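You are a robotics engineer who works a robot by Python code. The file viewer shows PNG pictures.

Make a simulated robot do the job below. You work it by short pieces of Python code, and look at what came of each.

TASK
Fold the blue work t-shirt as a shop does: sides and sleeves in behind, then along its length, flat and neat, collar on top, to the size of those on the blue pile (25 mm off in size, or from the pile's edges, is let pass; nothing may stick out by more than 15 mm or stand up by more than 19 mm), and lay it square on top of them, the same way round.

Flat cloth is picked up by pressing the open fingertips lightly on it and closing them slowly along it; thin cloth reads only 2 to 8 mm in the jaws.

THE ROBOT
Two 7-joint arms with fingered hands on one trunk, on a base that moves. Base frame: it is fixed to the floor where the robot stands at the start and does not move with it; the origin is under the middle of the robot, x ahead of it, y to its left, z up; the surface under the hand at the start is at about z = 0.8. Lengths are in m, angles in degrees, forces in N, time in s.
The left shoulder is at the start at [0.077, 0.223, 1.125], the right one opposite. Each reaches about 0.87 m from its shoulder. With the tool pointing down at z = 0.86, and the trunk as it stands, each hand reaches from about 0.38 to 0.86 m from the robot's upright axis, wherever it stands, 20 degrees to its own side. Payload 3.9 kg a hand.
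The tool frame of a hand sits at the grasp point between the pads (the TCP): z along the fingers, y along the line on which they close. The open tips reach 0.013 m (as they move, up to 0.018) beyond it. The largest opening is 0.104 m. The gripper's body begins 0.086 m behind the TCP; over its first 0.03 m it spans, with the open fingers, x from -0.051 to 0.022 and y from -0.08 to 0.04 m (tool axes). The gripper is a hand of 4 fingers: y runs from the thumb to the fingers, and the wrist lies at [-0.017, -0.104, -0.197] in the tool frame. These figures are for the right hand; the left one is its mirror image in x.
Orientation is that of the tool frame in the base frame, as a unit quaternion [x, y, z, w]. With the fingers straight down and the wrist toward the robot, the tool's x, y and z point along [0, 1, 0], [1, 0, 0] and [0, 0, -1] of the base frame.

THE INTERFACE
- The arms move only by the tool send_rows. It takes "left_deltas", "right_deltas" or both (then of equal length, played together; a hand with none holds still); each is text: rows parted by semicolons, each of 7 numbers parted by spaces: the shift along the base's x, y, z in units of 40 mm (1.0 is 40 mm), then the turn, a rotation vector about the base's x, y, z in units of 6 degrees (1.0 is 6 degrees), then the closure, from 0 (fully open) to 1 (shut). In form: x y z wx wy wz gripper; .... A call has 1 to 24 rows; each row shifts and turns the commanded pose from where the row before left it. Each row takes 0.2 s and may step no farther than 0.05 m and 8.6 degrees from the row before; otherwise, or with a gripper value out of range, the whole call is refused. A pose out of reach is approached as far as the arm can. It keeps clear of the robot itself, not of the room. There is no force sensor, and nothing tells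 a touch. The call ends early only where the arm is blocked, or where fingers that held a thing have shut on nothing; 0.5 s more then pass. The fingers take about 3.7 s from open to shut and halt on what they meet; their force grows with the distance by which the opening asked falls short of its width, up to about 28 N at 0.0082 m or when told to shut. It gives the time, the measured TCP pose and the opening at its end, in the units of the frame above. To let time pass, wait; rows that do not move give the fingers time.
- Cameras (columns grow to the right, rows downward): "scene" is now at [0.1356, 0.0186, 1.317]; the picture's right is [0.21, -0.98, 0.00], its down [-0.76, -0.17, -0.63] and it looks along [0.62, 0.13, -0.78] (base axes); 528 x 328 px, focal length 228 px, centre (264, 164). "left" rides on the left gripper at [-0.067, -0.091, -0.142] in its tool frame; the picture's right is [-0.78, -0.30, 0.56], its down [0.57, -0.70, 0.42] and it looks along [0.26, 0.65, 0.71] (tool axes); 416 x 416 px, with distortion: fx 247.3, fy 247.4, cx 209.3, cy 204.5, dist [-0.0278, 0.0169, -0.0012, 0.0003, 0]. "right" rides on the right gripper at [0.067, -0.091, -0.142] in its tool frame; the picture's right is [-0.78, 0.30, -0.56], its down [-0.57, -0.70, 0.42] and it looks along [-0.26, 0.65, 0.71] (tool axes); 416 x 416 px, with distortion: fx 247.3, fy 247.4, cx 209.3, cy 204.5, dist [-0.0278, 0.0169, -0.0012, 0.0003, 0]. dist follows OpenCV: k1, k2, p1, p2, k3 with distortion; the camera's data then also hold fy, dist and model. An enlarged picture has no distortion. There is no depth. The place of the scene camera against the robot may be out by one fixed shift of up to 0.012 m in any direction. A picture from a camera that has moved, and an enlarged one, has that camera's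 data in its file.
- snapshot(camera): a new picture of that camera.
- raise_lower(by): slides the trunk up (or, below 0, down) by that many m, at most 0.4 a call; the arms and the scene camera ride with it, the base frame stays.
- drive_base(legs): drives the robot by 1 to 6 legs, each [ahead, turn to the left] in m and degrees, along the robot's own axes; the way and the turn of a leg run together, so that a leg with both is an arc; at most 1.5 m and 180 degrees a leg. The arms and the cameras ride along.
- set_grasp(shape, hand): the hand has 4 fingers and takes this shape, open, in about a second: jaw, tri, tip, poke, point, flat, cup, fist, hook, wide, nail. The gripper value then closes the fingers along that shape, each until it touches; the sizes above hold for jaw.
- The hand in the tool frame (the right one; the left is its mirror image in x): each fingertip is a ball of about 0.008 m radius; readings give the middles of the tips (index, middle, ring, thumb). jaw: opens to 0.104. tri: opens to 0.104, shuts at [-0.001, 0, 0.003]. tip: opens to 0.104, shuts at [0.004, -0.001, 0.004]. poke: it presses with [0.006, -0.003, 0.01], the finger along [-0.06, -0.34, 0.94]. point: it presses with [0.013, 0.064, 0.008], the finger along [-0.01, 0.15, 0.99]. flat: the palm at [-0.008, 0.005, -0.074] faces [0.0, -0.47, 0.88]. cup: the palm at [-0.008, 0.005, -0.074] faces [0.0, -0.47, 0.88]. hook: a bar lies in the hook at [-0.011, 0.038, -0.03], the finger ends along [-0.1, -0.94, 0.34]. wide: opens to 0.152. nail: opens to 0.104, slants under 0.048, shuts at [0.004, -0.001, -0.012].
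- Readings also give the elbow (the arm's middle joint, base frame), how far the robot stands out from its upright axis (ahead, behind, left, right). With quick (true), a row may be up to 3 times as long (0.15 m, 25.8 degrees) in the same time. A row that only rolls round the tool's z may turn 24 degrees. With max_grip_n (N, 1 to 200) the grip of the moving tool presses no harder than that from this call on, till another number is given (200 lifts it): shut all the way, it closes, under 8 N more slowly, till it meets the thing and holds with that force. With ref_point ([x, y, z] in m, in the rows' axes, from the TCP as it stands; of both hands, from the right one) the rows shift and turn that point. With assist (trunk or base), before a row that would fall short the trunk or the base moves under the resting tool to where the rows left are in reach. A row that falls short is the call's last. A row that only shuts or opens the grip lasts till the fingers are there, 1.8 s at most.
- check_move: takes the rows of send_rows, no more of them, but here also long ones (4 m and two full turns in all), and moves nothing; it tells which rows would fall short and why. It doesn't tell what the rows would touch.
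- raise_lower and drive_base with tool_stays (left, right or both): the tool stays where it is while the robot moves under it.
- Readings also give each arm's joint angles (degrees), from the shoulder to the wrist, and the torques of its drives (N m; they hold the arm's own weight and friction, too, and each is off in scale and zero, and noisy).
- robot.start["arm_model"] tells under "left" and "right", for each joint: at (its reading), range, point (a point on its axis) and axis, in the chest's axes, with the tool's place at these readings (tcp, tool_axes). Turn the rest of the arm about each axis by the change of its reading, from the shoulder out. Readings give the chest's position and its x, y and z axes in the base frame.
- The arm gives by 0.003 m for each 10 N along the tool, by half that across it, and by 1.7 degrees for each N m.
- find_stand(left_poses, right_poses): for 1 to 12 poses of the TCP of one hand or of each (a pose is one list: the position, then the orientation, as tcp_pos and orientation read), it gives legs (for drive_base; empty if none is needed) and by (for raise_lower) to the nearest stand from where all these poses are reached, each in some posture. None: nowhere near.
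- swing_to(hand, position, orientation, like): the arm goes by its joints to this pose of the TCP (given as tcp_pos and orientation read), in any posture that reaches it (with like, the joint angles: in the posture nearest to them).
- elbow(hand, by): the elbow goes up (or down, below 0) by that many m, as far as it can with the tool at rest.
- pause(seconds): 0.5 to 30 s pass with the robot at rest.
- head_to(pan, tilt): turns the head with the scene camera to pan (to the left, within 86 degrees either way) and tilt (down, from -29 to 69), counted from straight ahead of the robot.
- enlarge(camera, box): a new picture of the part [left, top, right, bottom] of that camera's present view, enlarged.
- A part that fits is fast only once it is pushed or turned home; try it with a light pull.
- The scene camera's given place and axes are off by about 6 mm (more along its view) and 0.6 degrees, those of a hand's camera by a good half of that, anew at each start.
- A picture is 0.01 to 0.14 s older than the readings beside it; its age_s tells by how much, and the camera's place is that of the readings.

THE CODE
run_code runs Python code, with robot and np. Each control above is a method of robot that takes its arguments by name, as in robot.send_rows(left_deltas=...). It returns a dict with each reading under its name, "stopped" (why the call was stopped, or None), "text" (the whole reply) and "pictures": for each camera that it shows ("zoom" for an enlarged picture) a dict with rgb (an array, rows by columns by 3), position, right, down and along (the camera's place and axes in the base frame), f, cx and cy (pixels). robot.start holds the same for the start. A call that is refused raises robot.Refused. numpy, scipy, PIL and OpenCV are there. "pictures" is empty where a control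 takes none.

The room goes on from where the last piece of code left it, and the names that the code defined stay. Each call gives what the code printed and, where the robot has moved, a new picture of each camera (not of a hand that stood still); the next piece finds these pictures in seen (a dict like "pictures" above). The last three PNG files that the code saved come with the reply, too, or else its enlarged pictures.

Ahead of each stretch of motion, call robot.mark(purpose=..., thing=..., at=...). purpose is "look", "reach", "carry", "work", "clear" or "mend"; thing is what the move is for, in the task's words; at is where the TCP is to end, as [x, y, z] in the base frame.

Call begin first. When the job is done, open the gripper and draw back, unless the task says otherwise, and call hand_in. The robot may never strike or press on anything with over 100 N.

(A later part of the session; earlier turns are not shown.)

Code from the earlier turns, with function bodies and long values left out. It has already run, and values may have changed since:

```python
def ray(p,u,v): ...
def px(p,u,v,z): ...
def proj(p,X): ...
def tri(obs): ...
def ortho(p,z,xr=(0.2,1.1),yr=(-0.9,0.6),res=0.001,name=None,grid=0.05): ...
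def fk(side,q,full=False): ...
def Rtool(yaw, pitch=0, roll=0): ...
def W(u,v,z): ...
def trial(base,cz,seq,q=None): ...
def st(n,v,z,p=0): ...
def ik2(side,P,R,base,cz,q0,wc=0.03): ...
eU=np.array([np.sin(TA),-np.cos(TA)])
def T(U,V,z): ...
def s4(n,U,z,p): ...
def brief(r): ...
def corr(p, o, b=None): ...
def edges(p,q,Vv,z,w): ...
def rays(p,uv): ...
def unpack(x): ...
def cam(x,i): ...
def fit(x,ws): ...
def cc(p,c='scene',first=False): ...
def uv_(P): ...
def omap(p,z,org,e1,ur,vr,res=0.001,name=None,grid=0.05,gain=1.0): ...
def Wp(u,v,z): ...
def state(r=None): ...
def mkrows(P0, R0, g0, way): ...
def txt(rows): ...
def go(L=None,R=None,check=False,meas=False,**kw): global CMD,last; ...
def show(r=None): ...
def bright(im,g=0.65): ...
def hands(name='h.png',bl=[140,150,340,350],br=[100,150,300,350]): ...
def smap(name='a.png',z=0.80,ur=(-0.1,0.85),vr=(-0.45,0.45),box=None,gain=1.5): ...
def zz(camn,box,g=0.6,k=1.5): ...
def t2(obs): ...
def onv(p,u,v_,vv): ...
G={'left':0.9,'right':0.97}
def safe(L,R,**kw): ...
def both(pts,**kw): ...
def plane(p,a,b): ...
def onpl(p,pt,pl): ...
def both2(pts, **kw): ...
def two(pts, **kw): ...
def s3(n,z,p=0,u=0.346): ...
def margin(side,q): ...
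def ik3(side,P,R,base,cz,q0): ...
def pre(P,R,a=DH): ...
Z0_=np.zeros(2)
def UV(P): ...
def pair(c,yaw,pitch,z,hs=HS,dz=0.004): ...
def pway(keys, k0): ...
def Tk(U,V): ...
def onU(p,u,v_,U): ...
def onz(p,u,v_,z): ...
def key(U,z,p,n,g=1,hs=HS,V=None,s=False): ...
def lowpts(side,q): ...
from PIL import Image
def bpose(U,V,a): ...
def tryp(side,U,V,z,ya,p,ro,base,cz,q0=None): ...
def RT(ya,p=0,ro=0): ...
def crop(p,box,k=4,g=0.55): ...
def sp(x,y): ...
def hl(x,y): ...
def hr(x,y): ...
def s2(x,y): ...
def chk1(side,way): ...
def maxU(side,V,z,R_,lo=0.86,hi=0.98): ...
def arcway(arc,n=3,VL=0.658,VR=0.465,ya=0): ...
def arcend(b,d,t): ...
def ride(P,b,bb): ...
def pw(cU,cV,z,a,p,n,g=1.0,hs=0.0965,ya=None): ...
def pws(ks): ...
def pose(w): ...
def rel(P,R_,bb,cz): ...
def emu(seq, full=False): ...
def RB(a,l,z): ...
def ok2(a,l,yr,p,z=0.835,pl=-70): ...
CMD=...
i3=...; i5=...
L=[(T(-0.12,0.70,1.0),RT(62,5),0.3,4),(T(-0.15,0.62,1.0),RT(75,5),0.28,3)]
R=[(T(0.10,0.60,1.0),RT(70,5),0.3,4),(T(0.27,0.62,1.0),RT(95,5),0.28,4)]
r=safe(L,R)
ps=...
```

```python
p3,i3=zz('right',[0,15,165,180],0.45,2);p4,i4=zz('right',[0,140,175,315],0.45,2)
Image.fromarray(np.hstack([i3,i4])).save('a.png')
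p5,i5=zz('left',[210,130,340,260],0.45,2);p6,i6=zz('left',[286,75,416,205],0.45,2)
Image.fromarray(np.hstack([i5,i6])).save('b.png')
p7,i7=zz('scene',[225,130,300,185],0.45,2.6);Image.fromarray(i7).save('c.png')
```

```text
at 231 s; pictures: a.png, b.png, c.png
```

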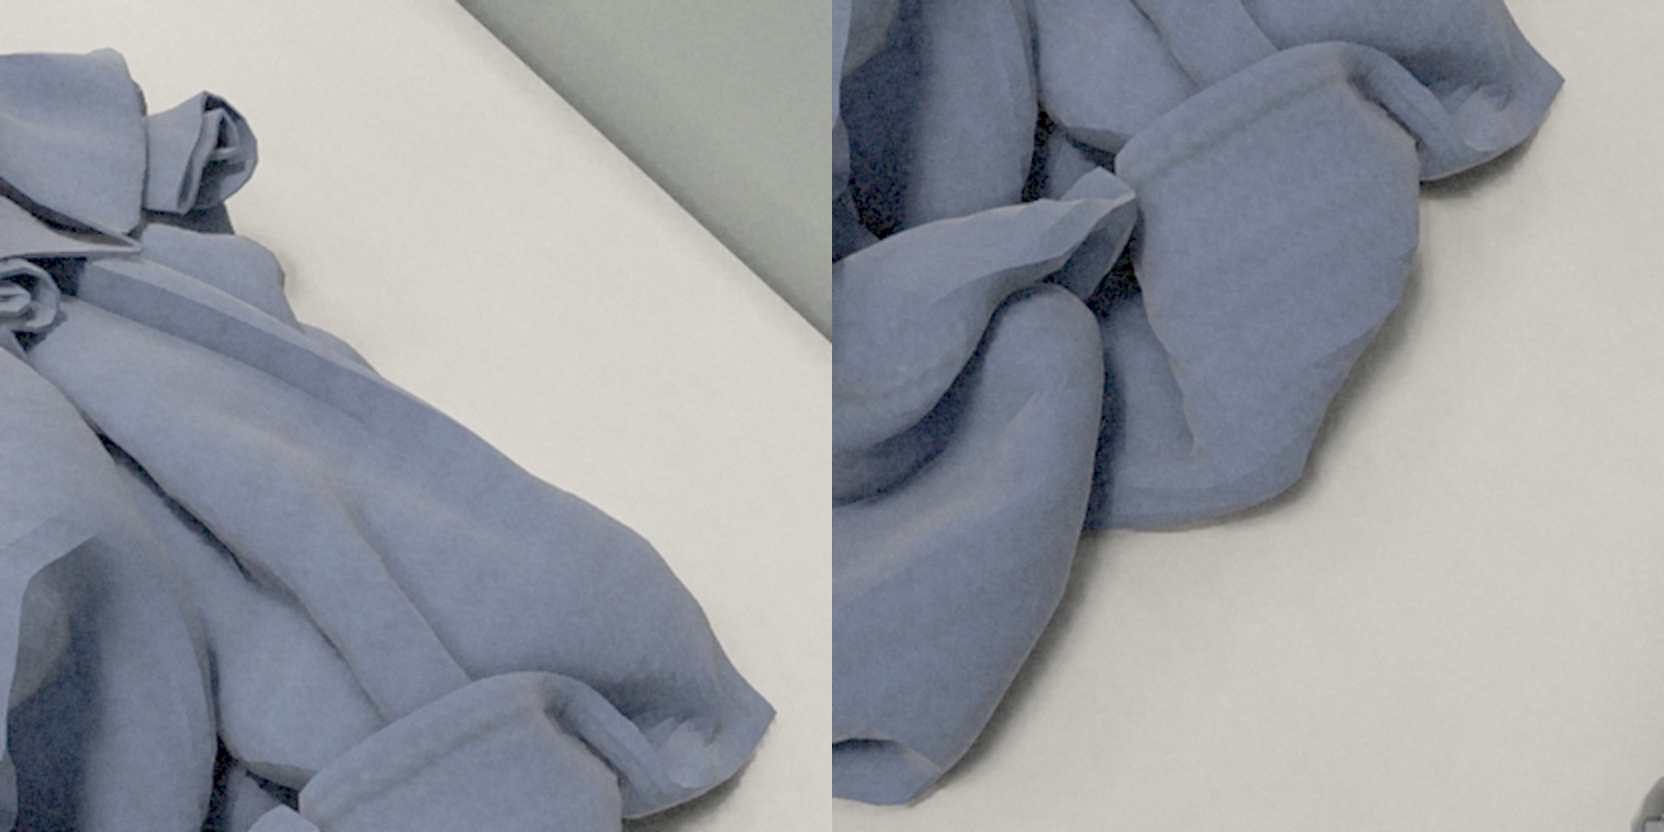

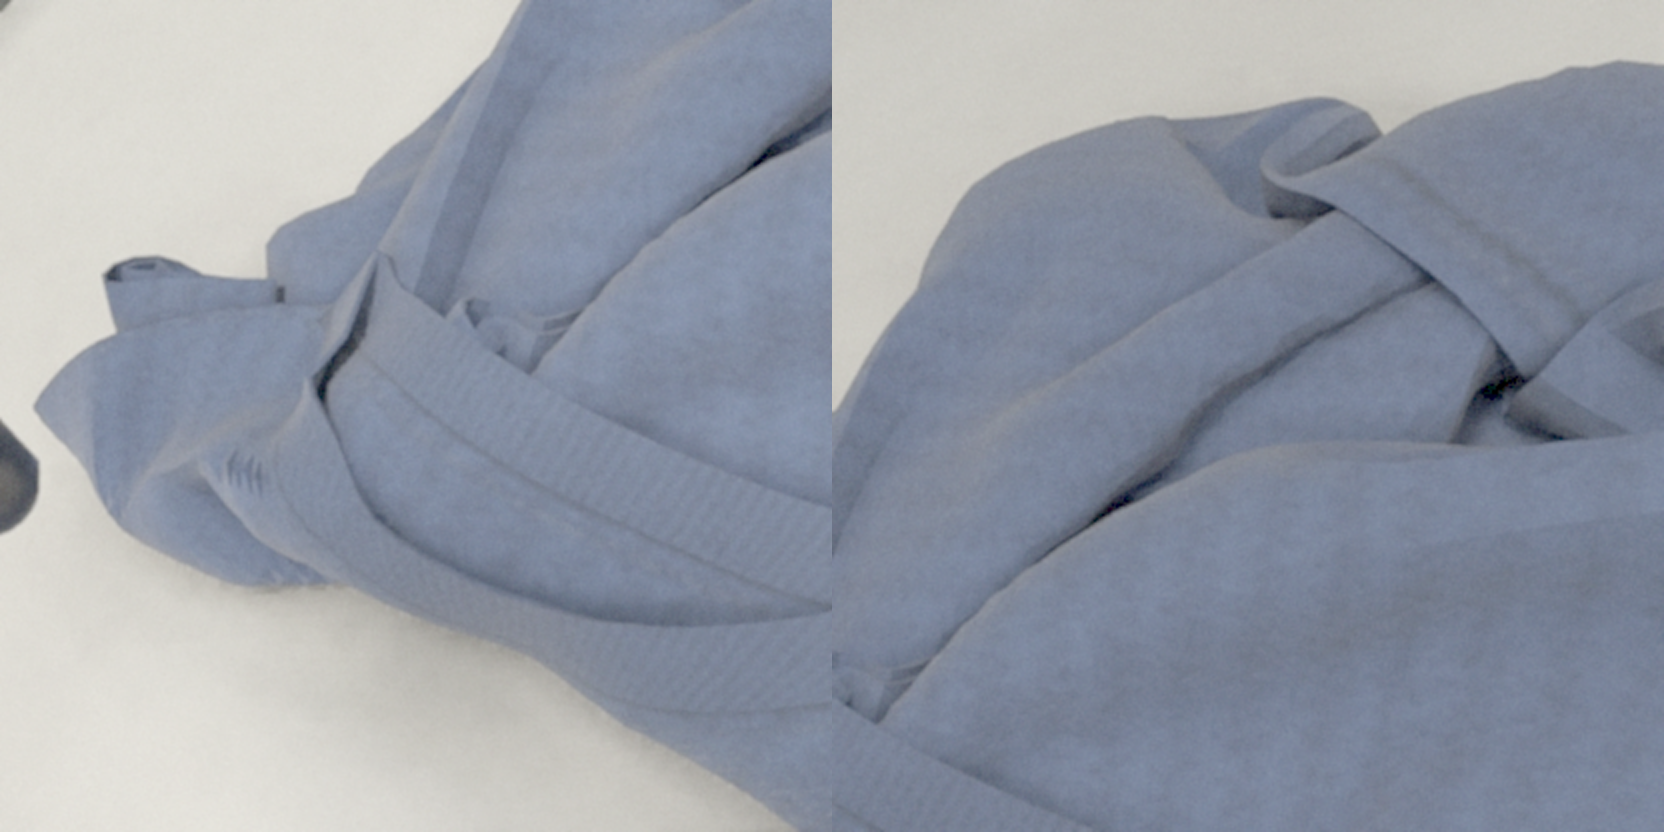

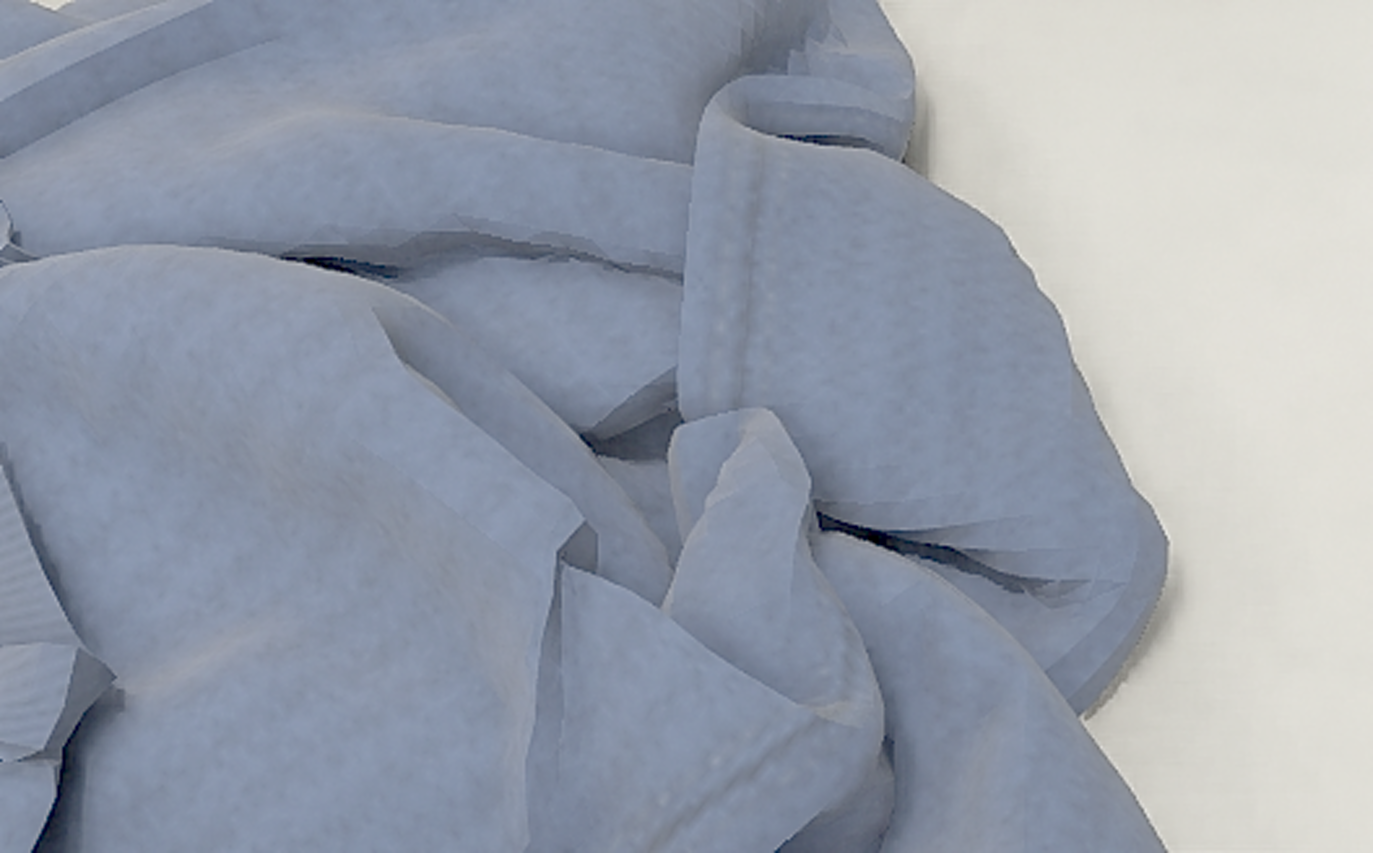

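```python
cS=cc(ps);c3=cc(p3,'right');c4=cc(p4,'right');c5=cc(p5,'left');c6=cc(p6,'left')
for nm,obs in (('knot',[(cS,445/2.6,240/2.6),(c3,20/2,290/2),(c5,480/2,318/2)]),
 ('far neck',[(cS,437/2.6,168/2.6),(c3,140/2,245/2),(c5,382/2,252/2)]),
 ('ridge kink',[(cS,665/2.6,192/2.6),(c3,325/2,470/2),(c6,253/2,365/2)]),
 ('seam loop',[(cS,855/2.6,178/2.6),(c3,540/2,680/2),(c6,433/2,165/2)]),
 ('spiral',[(cS,330/2.6,65/2.6),(c3,222/2,125/2),(c5,140/2,263/2)]),
 ('far shoulder tip',[(cS,223/2.6,95/2.6),(c5,36/2,407/2)]),
 ('fold far corner',[(cS,922/2.6,98/2.6),(c3,775/2,712/2)]),
 ('dark gap',[(cS,650/2.6,273/2.6),(c3,195/2,520/2),(c6,288/2,503/2)]),
 ):
    X,e=tri(obs);print(nm,UV(X),e)
```

```text
knot [[-0.0351  0.7635  0.8441]] [array([-2.1,  2.2]), array([-0.8,  3. ]), array([-2.6, -7.7])]
far neck [[-0.036   0.7999  0.8487]] [array([-0.8,  2.2]), array([-2.6,  3.4]), array([-5.1, -7.5])]
ridge kink [[0.0514 0.763  0.8601]] [array([0.3, 0.8]), array([-7.4,  6.8]), array([-9.8, -9.1])]
seam loop [[0.124  0.775  0.8452]] [array([-1.2,  2.9]), array([ 1.6, -0.5]), array([-1.1, -4.6])]
spiral [[-0.0773  0.8747  0.8433]] [array([2.1, 3.7]), array([-2.4, -0. ]), array([-7.1, -4.9])]
far shoulder tip [[-0.1276  0.8814  0.8268]] [array([-0.6,  4.3]), array([-3.8, -6.5])]
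fold far corner [[0.1715 0.8813 0.7989]] [array([-0. , -0.1]), array([-0.1,  0.1])]
dark gap [[0.0377 0.743  0.8374]] [array([-4.8,  1.8]), array([-0.1,  7. ]), array([ -1.9, -11.3])]
at 231 s; pictures: none, as the robot has not moved
```

```python
robot.mark(purpose='mend',thing='blue work t-shirt (pinch the gathered hem to open it out)',at=list(T(0.0,0.787,0.838)))
R=[(T(0.12,0.73,0.97),RT(98,2),0.35,4),(T(0.01,0.785,0.92),RT(100,0),0.4,4),(T(0.002,0.787,0.885),RT(100,0),0.4,2)]
L=[(T(-0.20,0.62,0.98),RT(70,5),0.28,4),(T(-0.22,0.62,0.96),RT(65,5),0.28,6)]
r=safe(L,R)
if r:
    p3,i3=zz('right',[90,140,330,380],0.45,2);p5,i5=zz('left',[250,20,416,186],0.45,2)
    Image.fromarray(np.hstack([i5,i3])).save('a.png')
```

```text
left uv [ 0.0579 -0.0557] z 0.9596 err [-0.4 -0.4 -0.4] [-0.2  0.2  0. ] w 0.0756 q [22.4, 118.4, -36.8, 136.1, 71.2, -25.2, 42.9] tq [7.56, 8.65, 7.59, -2.28, -0.89, 0.67, 0.12]
   tips [[-0.0106, 0.0452, 0.005], [0.0107, 0.0451, 0.0046], [0.0328, 0.0459, 0.0008], [-0.0004, -0.0462, 0.0036]] tip z [0.9584 0.9588 0.9625 0.9521]
right uv [0.299  0.0835] z 0.8854 err [-0.6 -1.6  0.4] [ 0.3 -0.   0.2] w 0.0624 q [92.0, 16.6, -96.5, 62.9, 68.7, -45.9, 61.3] tq [20.15, 5.21, 8.4, -3.51, -1.11, 0.41, 0.11]
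   tips [[0.0097, 0.0386, 0.004], [-0.011, 0.0388, 0.0039], [-0.0328, 0.0392, 0.0002], [0.0003, -0.0401, 0.0035]] tip z [0.8815 0.8816 0.8852 0.8818]
t 233.7 chest [0.0736, 0.0069, 1.1435] [0.0697, 0.0045, 8.0]
at 234 s; pictures: scene, right, left, a.png
```

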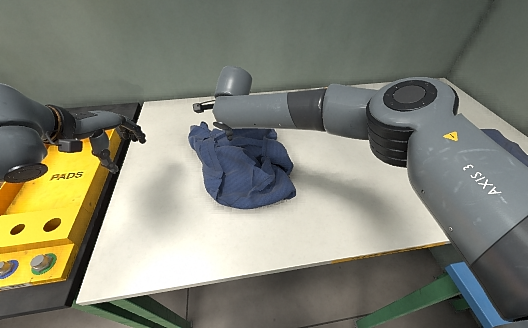

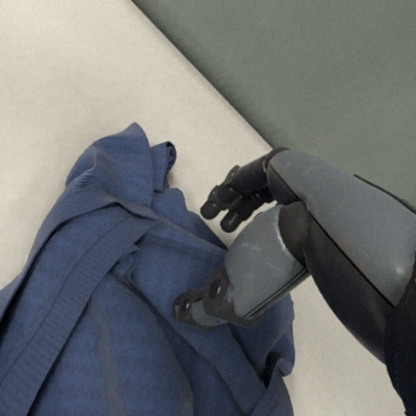

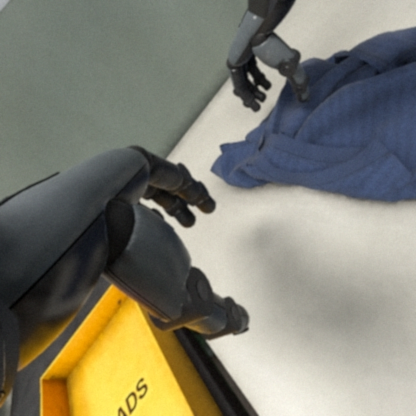

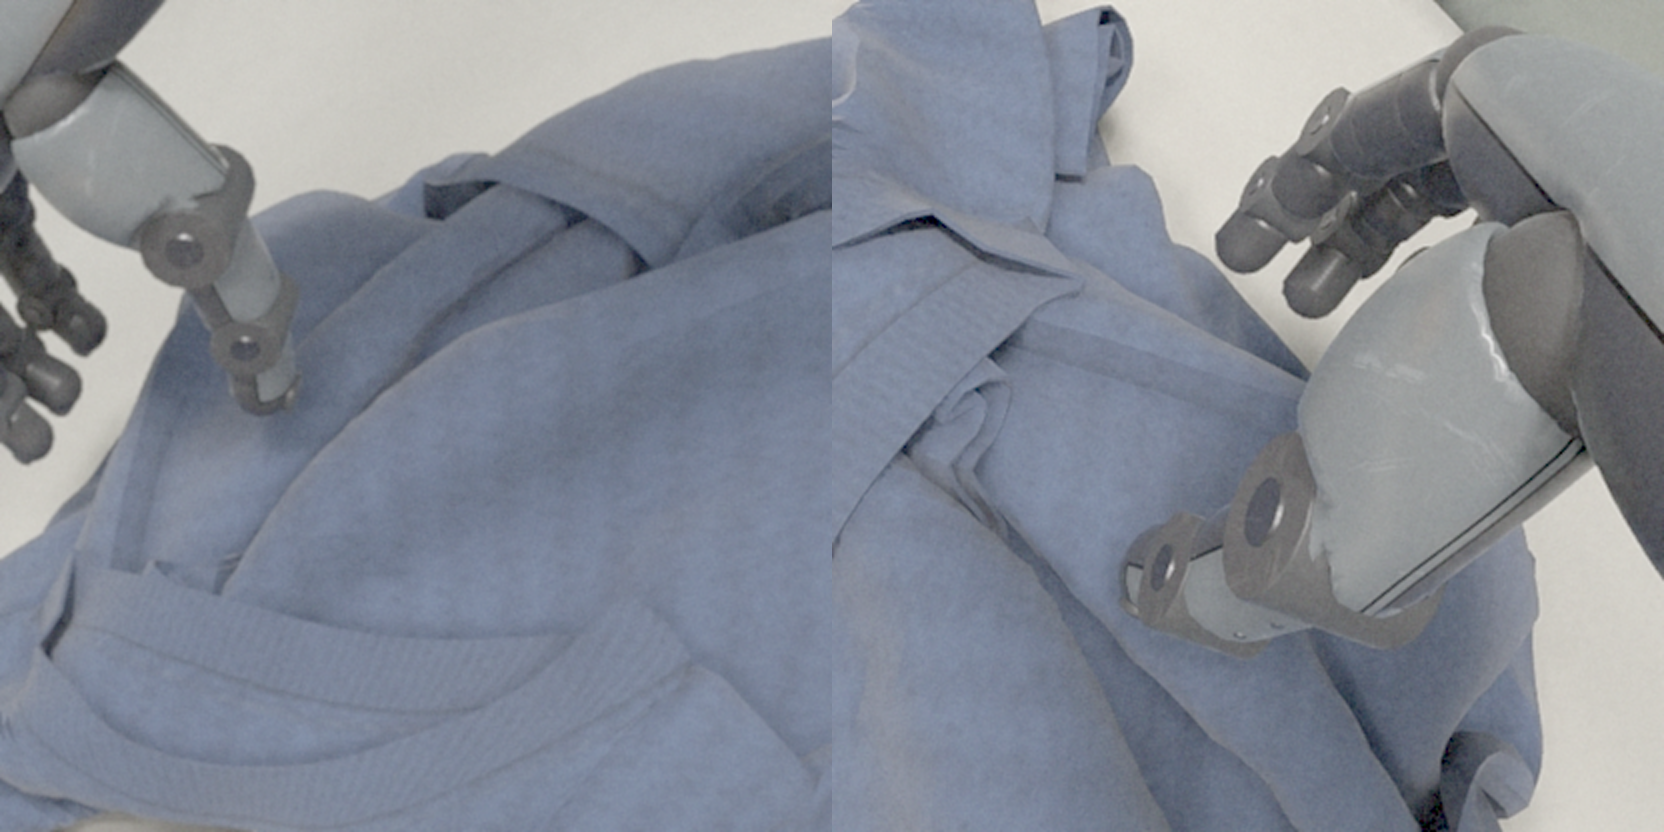

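```python
r=safe(None,[(T(0.002,0.788,0.840),RT(100,0),0.4,5),(T(0.003,0.783,0.839),RT(100,0),1.0,12),(T(0.003,0.783,0.839),RT(100,0),1.0,1)])
if r:
    p3,i3=zz('right',[90,140,330,380],0.45,2);p5,i5=zz('left',[220,50,400,230],0.45,2)
    Image.fromarray(np.hstack([i5,i3])).save('a.png')
```

```text
left uv [ 0.0584 -0.0558] z 0.9599 err [-0.3 -0.9 -0.1] [-0.2  0.2  0. ] w 0.0756 q [22.4, 118.4, -36.8, 136.1, 71.1, -25.2, 43.0] tq [7.92, 8.87, 7.57, -2.24, -0.83, 0.69, 0.05]
   tips [[-0.0106, 0.0452, 0.005], [0.0107, 0.0451, 0.0046], [0.0328, 0.0459, 0.0008], [-0.0004, -0.0462, 0.0036]] tip z [0.9587 0.9591 0.9628 0.9524]
right uv [0.2995 0.0792] z 0.8394 err [-0.8 -1.7  0.4] [ 0.3 -0.   0.2] w 0.014 q [88.4, 14.3, -99.6, 60.7, 65.0, -42.2, 64.5] tq [20.06, 4.52, 8.16, -2.97, -0.86, 0.21, 0.08]
   tips [[0.0075, 0.0146, 0.0032], [-0.0107, 0.0152, 0.0037], [-0.0315, 0.0126, 0.0012], [0.0004, -0.0067, -0.0005]] tip z [0.8363 0.8357 0.8381 0.8399]
t 239.5 chest [0.0736, 0.0066, 1.1434] [0.0697, 0.0045, 8.0]
at 240 s; pictures: scene, right, a.png
```

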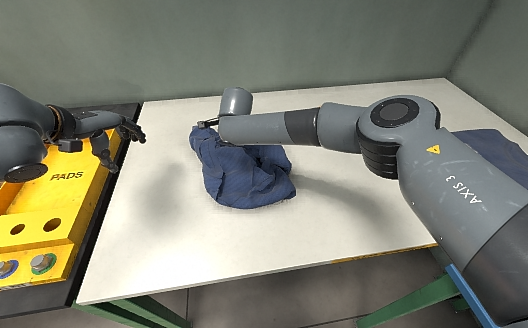

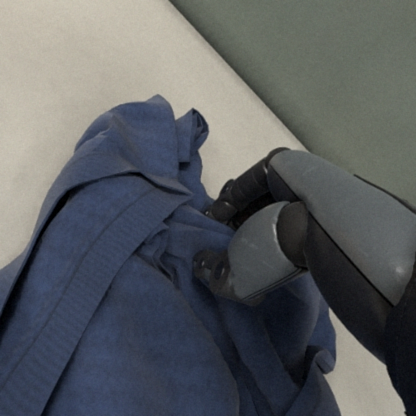

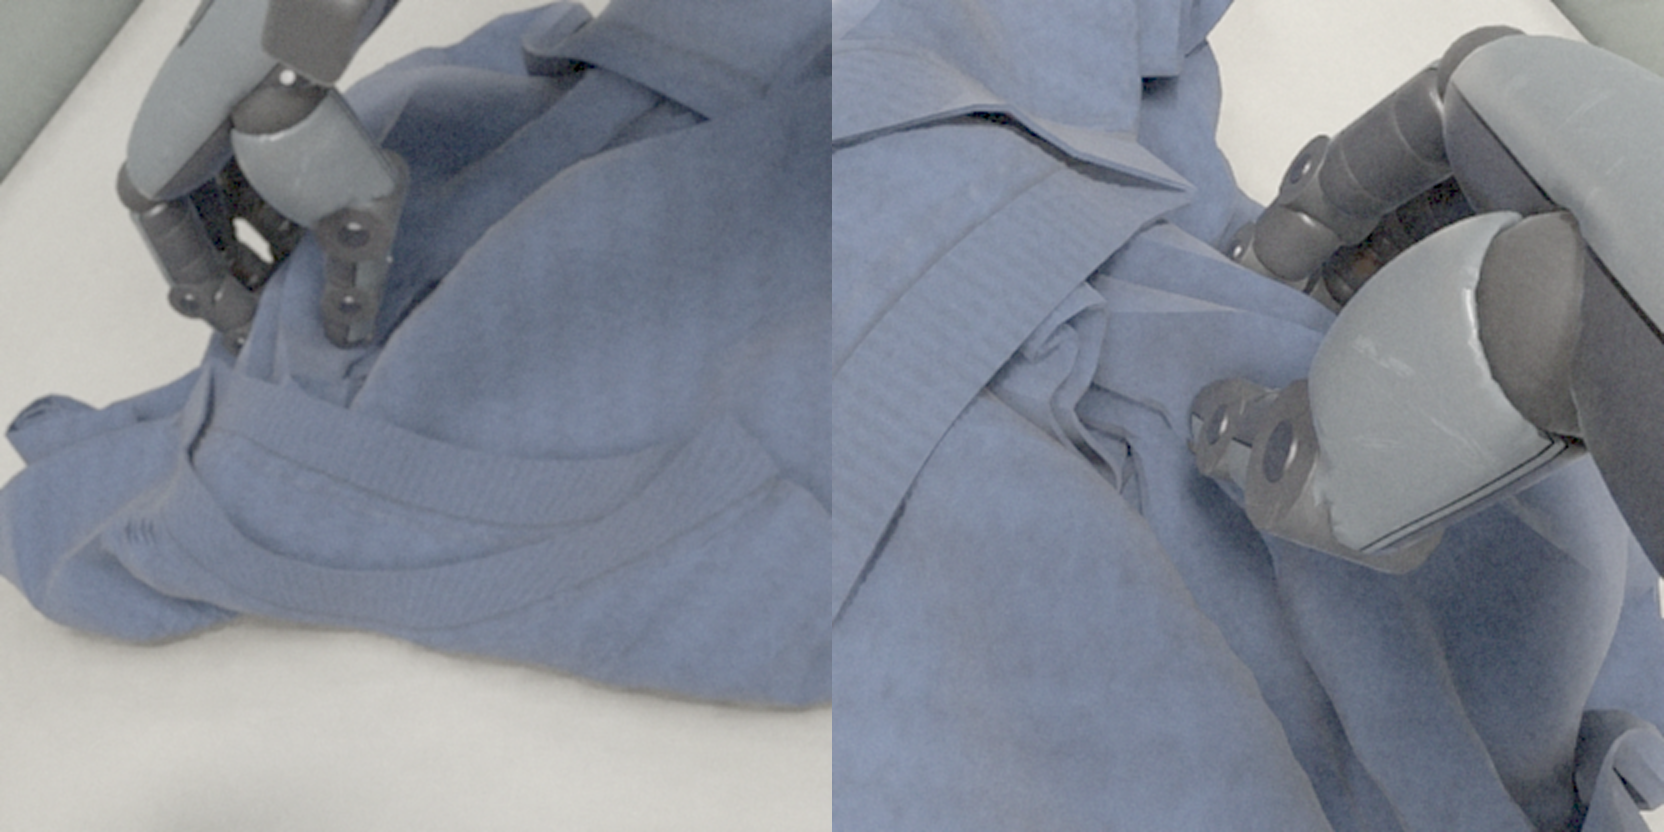

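```python
robot.mark(purpose='mend',thing='blue work t-shirt (draw the hem out to the right)',at=list(T(0.45,0.76,0.86)))
r=safe(None,[(T(0.025,0.783,0.875),RT(100,0),1.0,3),(T(0.10,0.78,0.96),RT(100,0),1.0,5)])
if r:
    ps,is_=zz('scene',[185,105,325,215],0.5,2.2);Image.fromarray(is_).save('c.png')
    p3,i3=zz('right',[0,130,286,416],0.45,2);p5,i5=zz('left',[200,0,416,230],0.45,2)
    Image.fromarray(np.hstack([i5,i3])).save('a.png')
```

```text
left uv [ 0.0585 -0.0556] z 0.9598 err [-0.1 -0.9 -0.2] [-0.2  0.2  0. ] w 0.0756 q [22.3, 118.3, -36.8, 136.1, 70.8, -25.2, 43.2] tq [7.78, 9.35, 7.78, -1.96, -0.86, 0.65, 0.07]
   tips [[-0.0106, 0.0452, 0.005], [0.0107, 0.0451, 0.0046], [0.0328, 0.0459, 0.0008], [-0.0004, -0.0462, 0.0036]] tip z [0.9586 0.959  0.9627 0.9523]
right uv [0.395 0.065] z 0.9597 err [-0.9 -1.1 -0.3] [0.  0.3 0.2] w 0.0116 q [95.9, 36.2, -93.8, 79.2, 74.2, -48.6, 54.7] tq [21.3, 6.13, 10.56, -3.58, -1.07, 0.38, 0.07]
   tips [[0.0077, 0.0143, 0.0044], [-0.0107, 0.0152, 0.0037], [-0.0295, 0.0124, 0.001], [0.0005, -0.0067, 0.001]] tip z [0.9553 0.9559 0.9586 0.9587]
t 242.1 chest [0.0742, 0.0069, 1.1445] [0.0697, 0.0045, 8.0]
at 243 s; pictures: scene, right, c.png, a.png
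```

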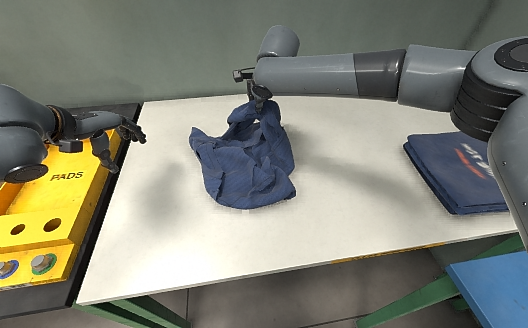

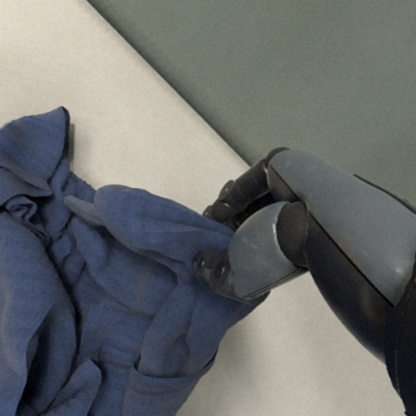

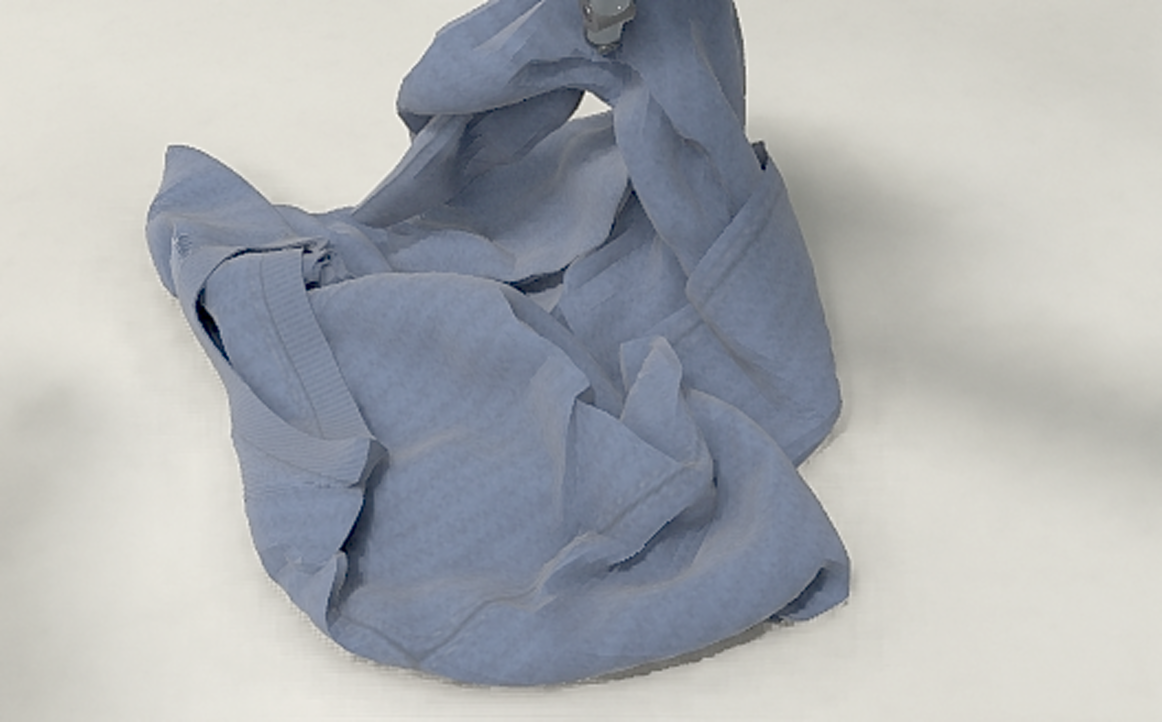

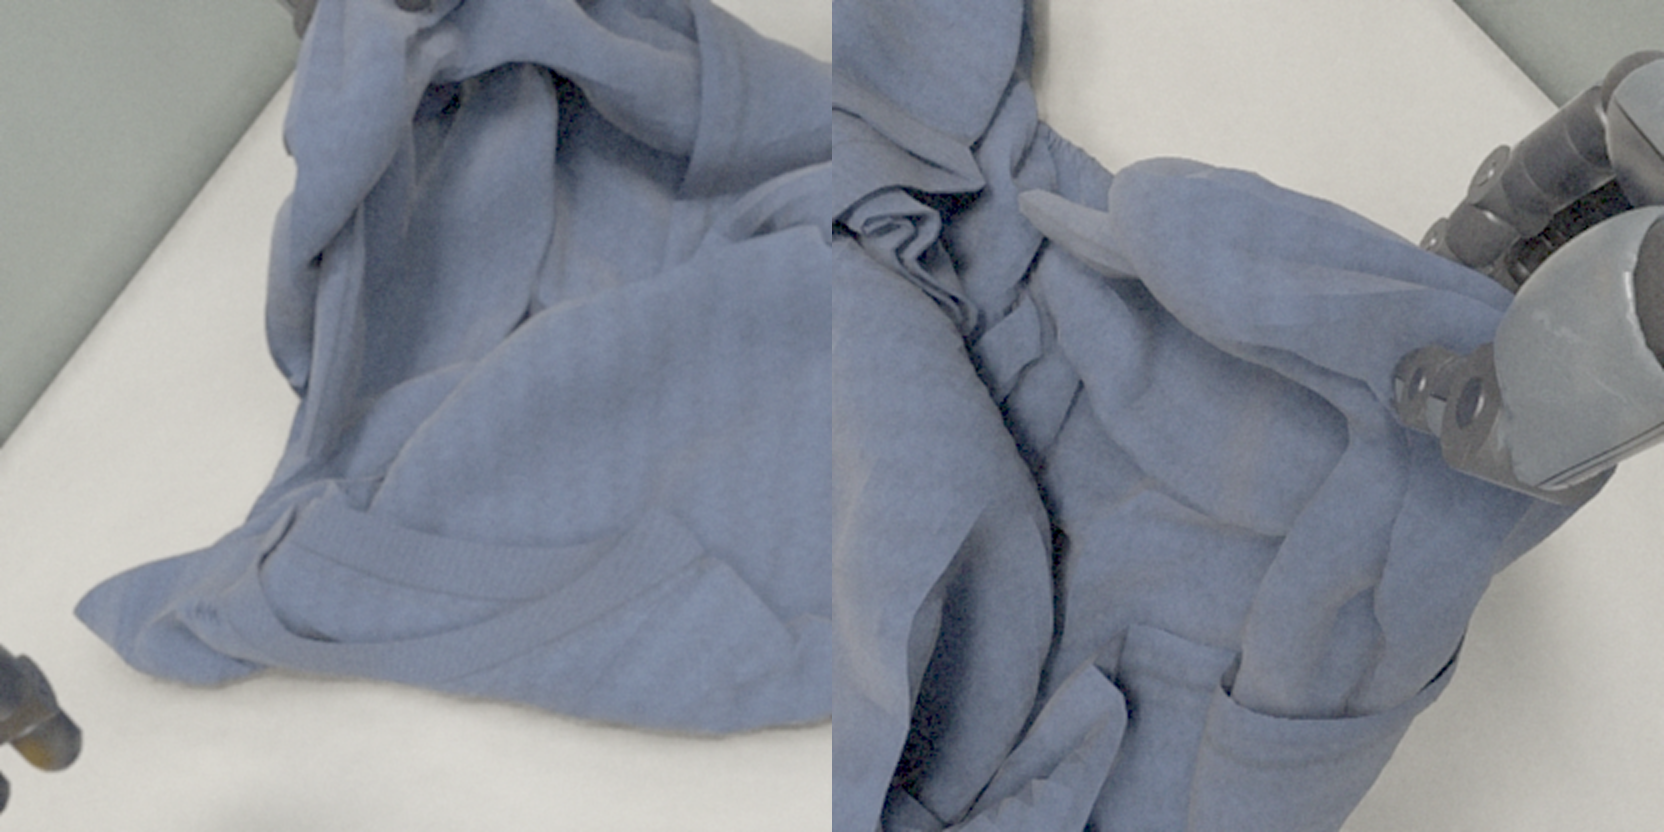

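```python
robot.mark(purpose='mend',thing='blue work t-shirt (hold the collar)',at=list(T(-0.07,0.69,0.825)))
X,e=tri([(cc(ps),385/2.2,452/2.2),(cc(p5,'left'),660/2,508/2)]);print('near neck',UV(X),e)
omap(cc(ps),0.84,Z0_,eU,(-0.2,0.25),(0.48,0.95),res=0.0005,name='b.png',gain=2.0)
r=safe([(T(-0.13,0.66,0.925),RT(35,2),0.28,4),(T(-0.068,0.683,0.885),RT(15,0),0.28,4)],None)
if r:
    p5,i5=zz('left',[130,130,416,416],0.45,2);ps,is_=zz('scene',[165,105,305,215],0.5,832/328)
    Image.fromarray(np.hstack([i5,is_[:832]])).save('a.png')
```

```text
near neck [[-0.0108  0.6425  0.8328]] [array([-0.1,  0.4]), array([-0.4, -0.4])]
left uv [ 0.2155 -0.0103] z 0.8848 err [-0.1  0.6 -0.2] [-0.1  0.3  0. ] w 0.0756 q [46.5, 64.1, -44.8, 102.8, 93.0, -60.0, -26.9] tq [14.64, 7.31, 9.71, 1.88, -0.39, 0.67, -0.01]
   tips [[-0.0106, 0.0452, 0.005], [0.0107, 0.0451, 0.0046], [0.0328, 0.0459, 0.0008], [-0.0004, -0.0462, 0.0036]] tip z [0.8798 0.8801 0.8837 0.8813]
right uv [0.3949 0.0648] z 0.9595 err [-1.1 -1.1 -0.5] [-0.1  0.2  0.2] w 0.0116 q [95.8, 36.1, -93.9, 79.1, 74.2, -48.5, 54.7] tq [21.45, 6.11, 10.54, -3.46, -1.14, 0.45, 0.13]
   tips [[0.0077, 0.0143, 0.0044], [-0.0107, 0.0152, 0.0037], [-0.0295, 0.0124, 0.001], [0.0005, -0.0067, 0.001]] tip z [0.955  0.9557 0.9585 0.9585]
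t 245.7 chest [0.0739, 0.0066, 1.1453] [0.0697, 0.0045, 8.0]
at 246 s; pictures: scene, left, b.png
```

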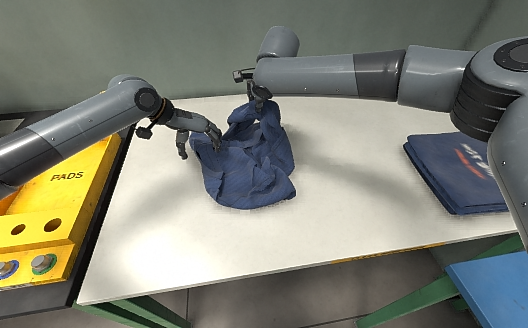

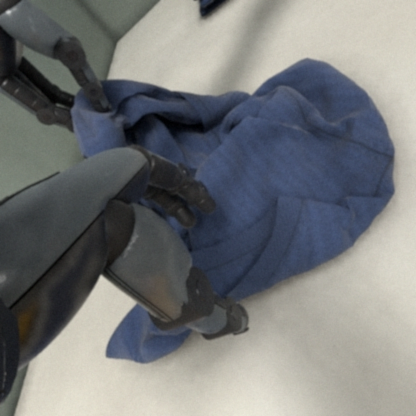

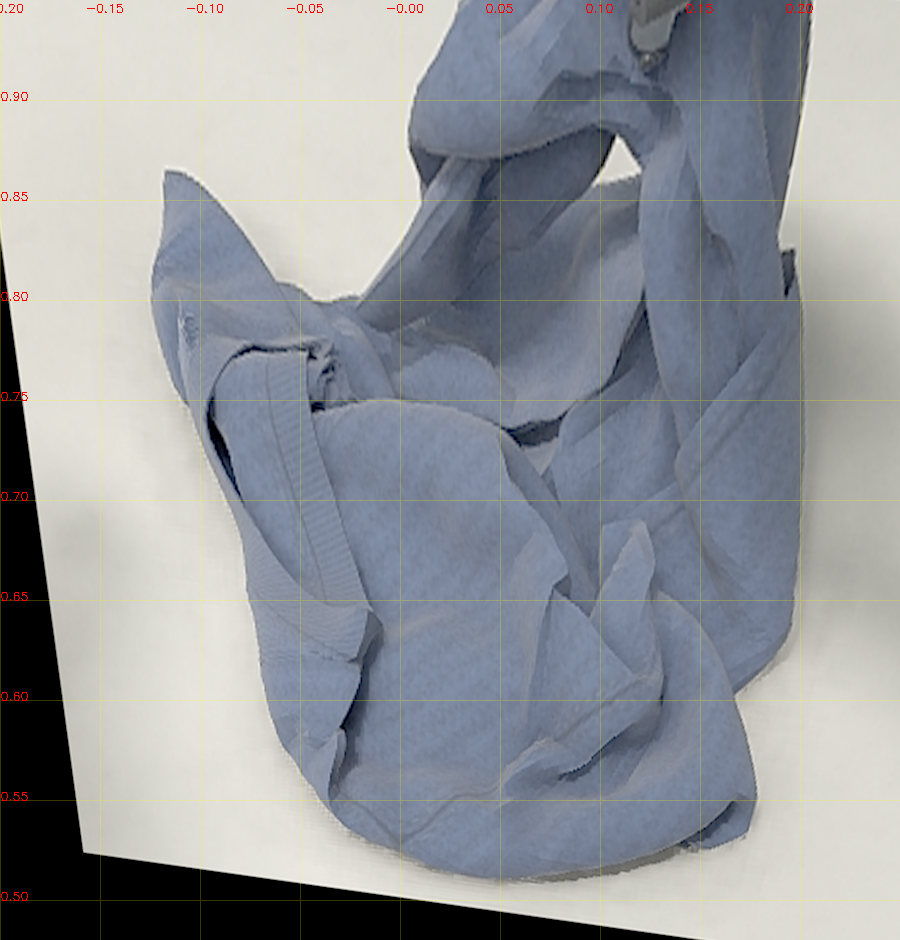

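```python
r=safe([(T(-0.072,0.683,0.822),RT(15,0),0.33,5),(T(-0.068,0.683,0.822),RT(15,0),1.0,13),(T(-0.068,0.683,0.822),RT(15,0),1.0,1)],None)
if r and r['left_width']>0.002:
    robot.mark(purpose='mend',thing='blue work t-shirt (draw it out straight)',at=list(T(-0.16,0.69,0.87)))
    r=safe([(T(-0.09,0.685,0.855),RT(15,5),1.0,3),(T(-0.15,0.69,0.875),RT(15,15),1.0,4)],[(T(0.125,0.78,0.975),RT(100,0),1.0,3),(T(0.18,0.78,0.985),RT(100,0),1.0,4)])
    ps,is_=zz('scene',[150,85,350,215],0.5,2.6);Image.fromarray(is_).save('c.png')
    p3,i3=zz('right',[0,130,286,416],0.45,2);p5,i5=zz('left',[100,30,416,346],0.45,2)
    Image.fromarray(np.hstack([i5,i3])).save('a.png')
```

```text
left uv [ 0.2154 -0.0093] z 0.8216 err [ 0.7  1.1 -0.4] [-0.1  0.3  0. ] w 0.0056 q [42.5, 60.1, -47.6, 98.7, 89.2, -55.4, -30.6] tq [14.89, 6.94, 9.13, 3.04, -0.45, 0.62, 0.02]
   tips [[-0.0065, 0.0065, 0.0023], [0.0106, 0.0095, 0.0025], [0.0299, 0.0059, 0.0004], [0.0026, 0.0052, -0.0032]] tip z [0.8193 0.819  0.821  0.8248]
right uv [0.395  0.0648] z 0.9594 err [-1.  -1.2 -0.6] [-0.1  0.2  0.2] w 0.0116 q [95.8, 36.1, -93.9, 79.1, 74.2, -48.5, 54.7] tq [21.31, 5.89, 10.51, -3.47, -1.15, 0.45, 0.1]
   tips [[0.0077, 0.0143, 0.0044], [-0.0107, 0.0152, 0.0037], [-0.0295, 0.0124, 0.001], [0.0005, -0.0067, 0.001]] tip z [0.9549 0.9556 0.9584 0.9584]
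t 252.4 chest [0.074, 0.0065, 1.1453] [0.0697, 0.0045, 8.0]
STOPPED stopped in row 5 (left hand): the held thing left the tool; the commanded pose is now the measured one
left uv [0.1658 0.0007] z 0.8647 err [0. 0. 0.] [0. 0. 0.] w 0.0 q [35.8, 68.7, -36.9, 99.7, 105.8, -54.0, -43.8] tq [14.35, 8.14, 9.22, 2.36, -0.28, 0.56, 0.04]
   tips [[-0.007, 0.0056, 0.0052], [0.0106, 0.0072, 0.0045], [0.0299, 0.004, 0.0003], [0.0013, -0.0029, 0.0018]] tip z [0.8605 0.8614 0.8649 0.8624]
right uv [0.4455 0.0586] z 0.9798 err [0. 0. 0.] [0. 0. 0.] w 0.0116 q [96.7, 43.4, -93.7, 82.1, 78.2, -48.1, 49.0] tq [21.93, 5.59, 10.74, -3.99, -1.1, 0.44, 0.1]
   tips [[0.0077, 0.0143, 0.0044], [-0.0107, 0.0152, 0.0037], [-0.0295, 0.0124, 0.001], [0.0005, -0.0067, 0.001]] tip z [0.9753 0.976  0.9787 0.9788]
t 254.1 chest [0.074, 0.0065, 1.1439] [0.0697, 0.0045, 8.0]
at 255 s; pictures: scene, right, left, c.png, a.png
```

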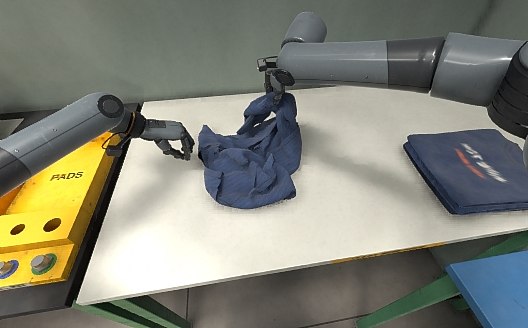

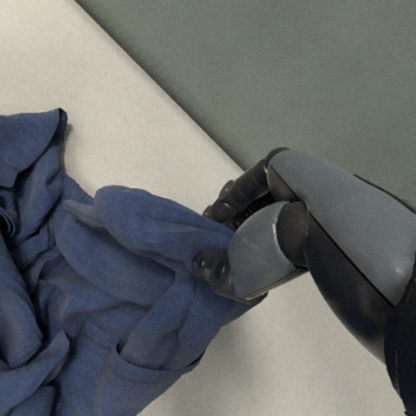

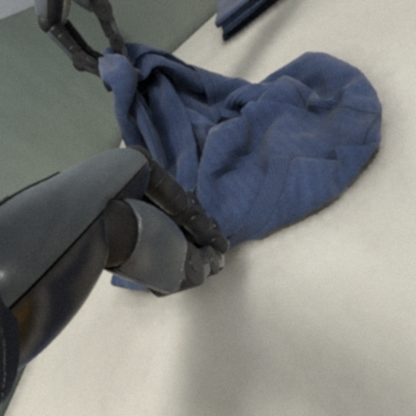

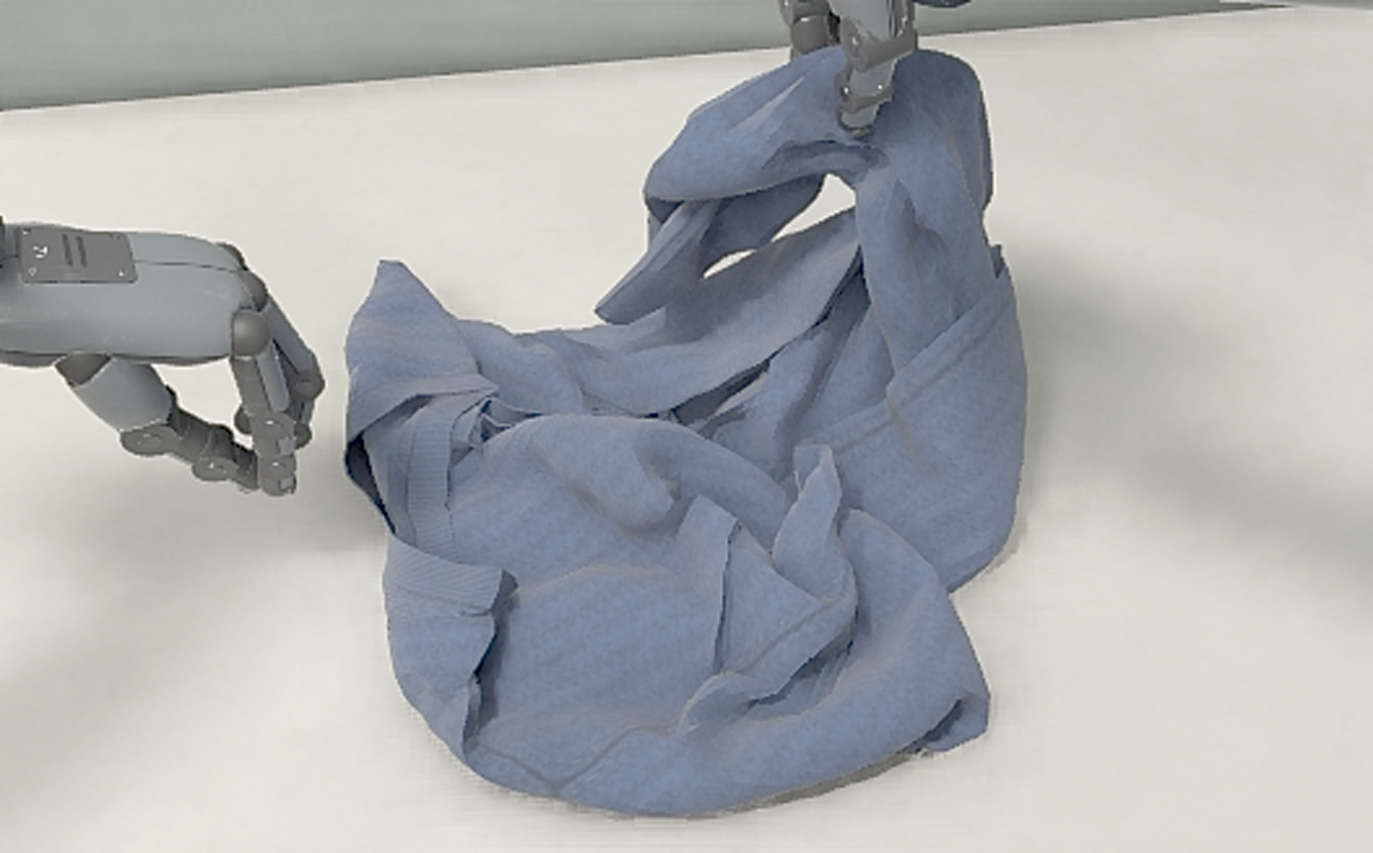

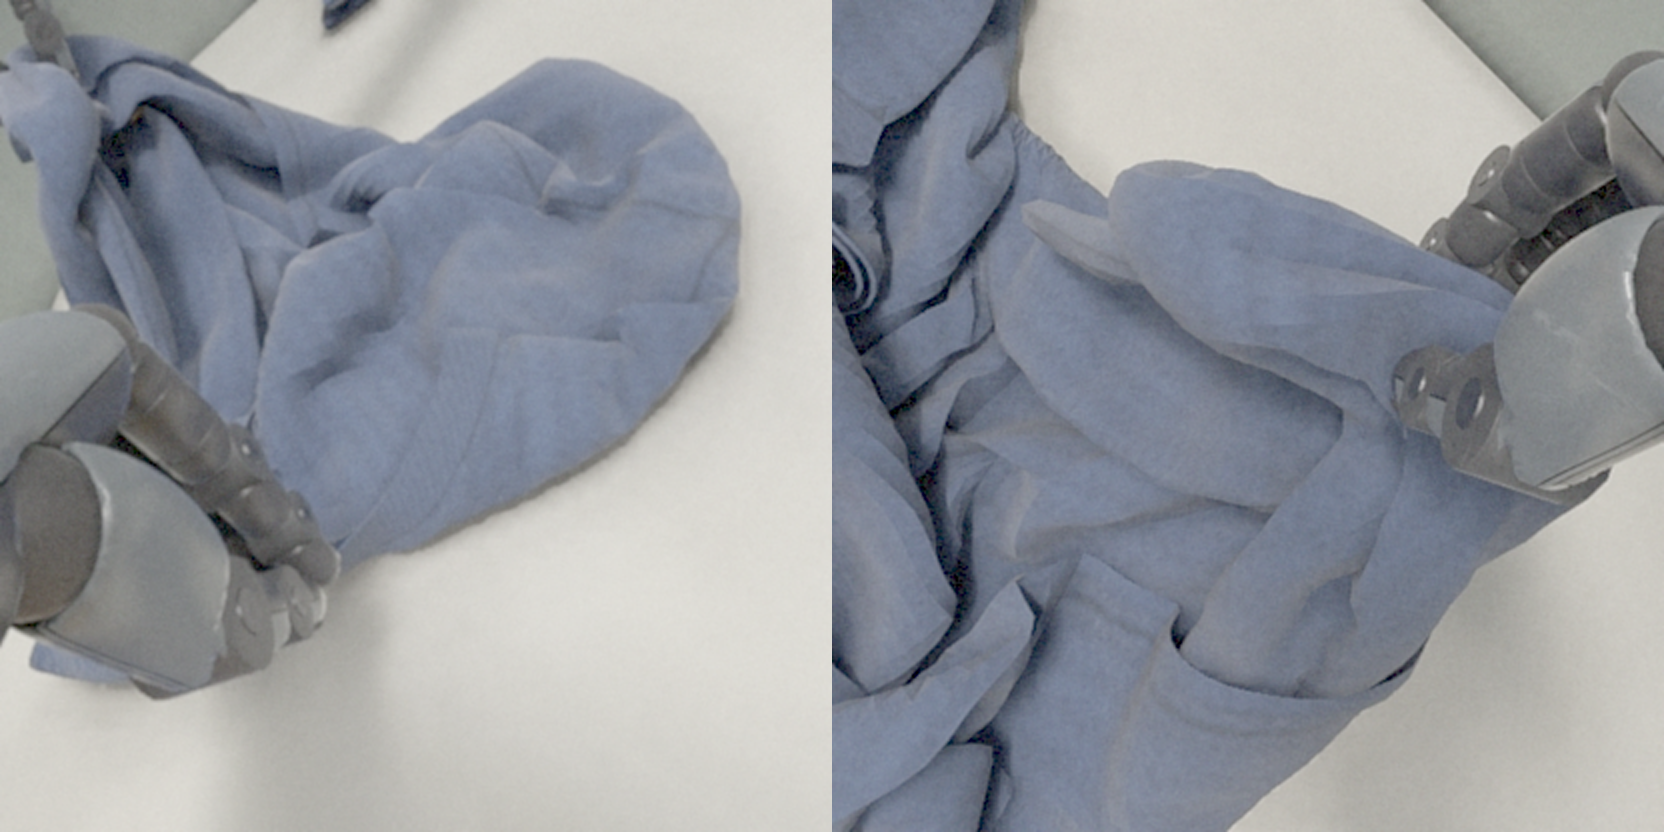

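```python
omap(cc(ps),0.825,Z0_,eU,(-0.2,0.3),(0.48,0.95),res=0.0005,name='b.png',gain=2.0)
p3,i3=zz('right',[0,110,130,300],0.45,2.4);Image.fromarray(i3).save('a.png')
print(UV(CMD['left'][0]),UV(CMD['right'][0]),G)
```

```text
[[-0.1192  0.6881  0.8647]] [[0.1517 0.7785 0.9798]] {'left': 1.0, 'right': 1.0}
at 255 s; pictures: b.png, a.png
```

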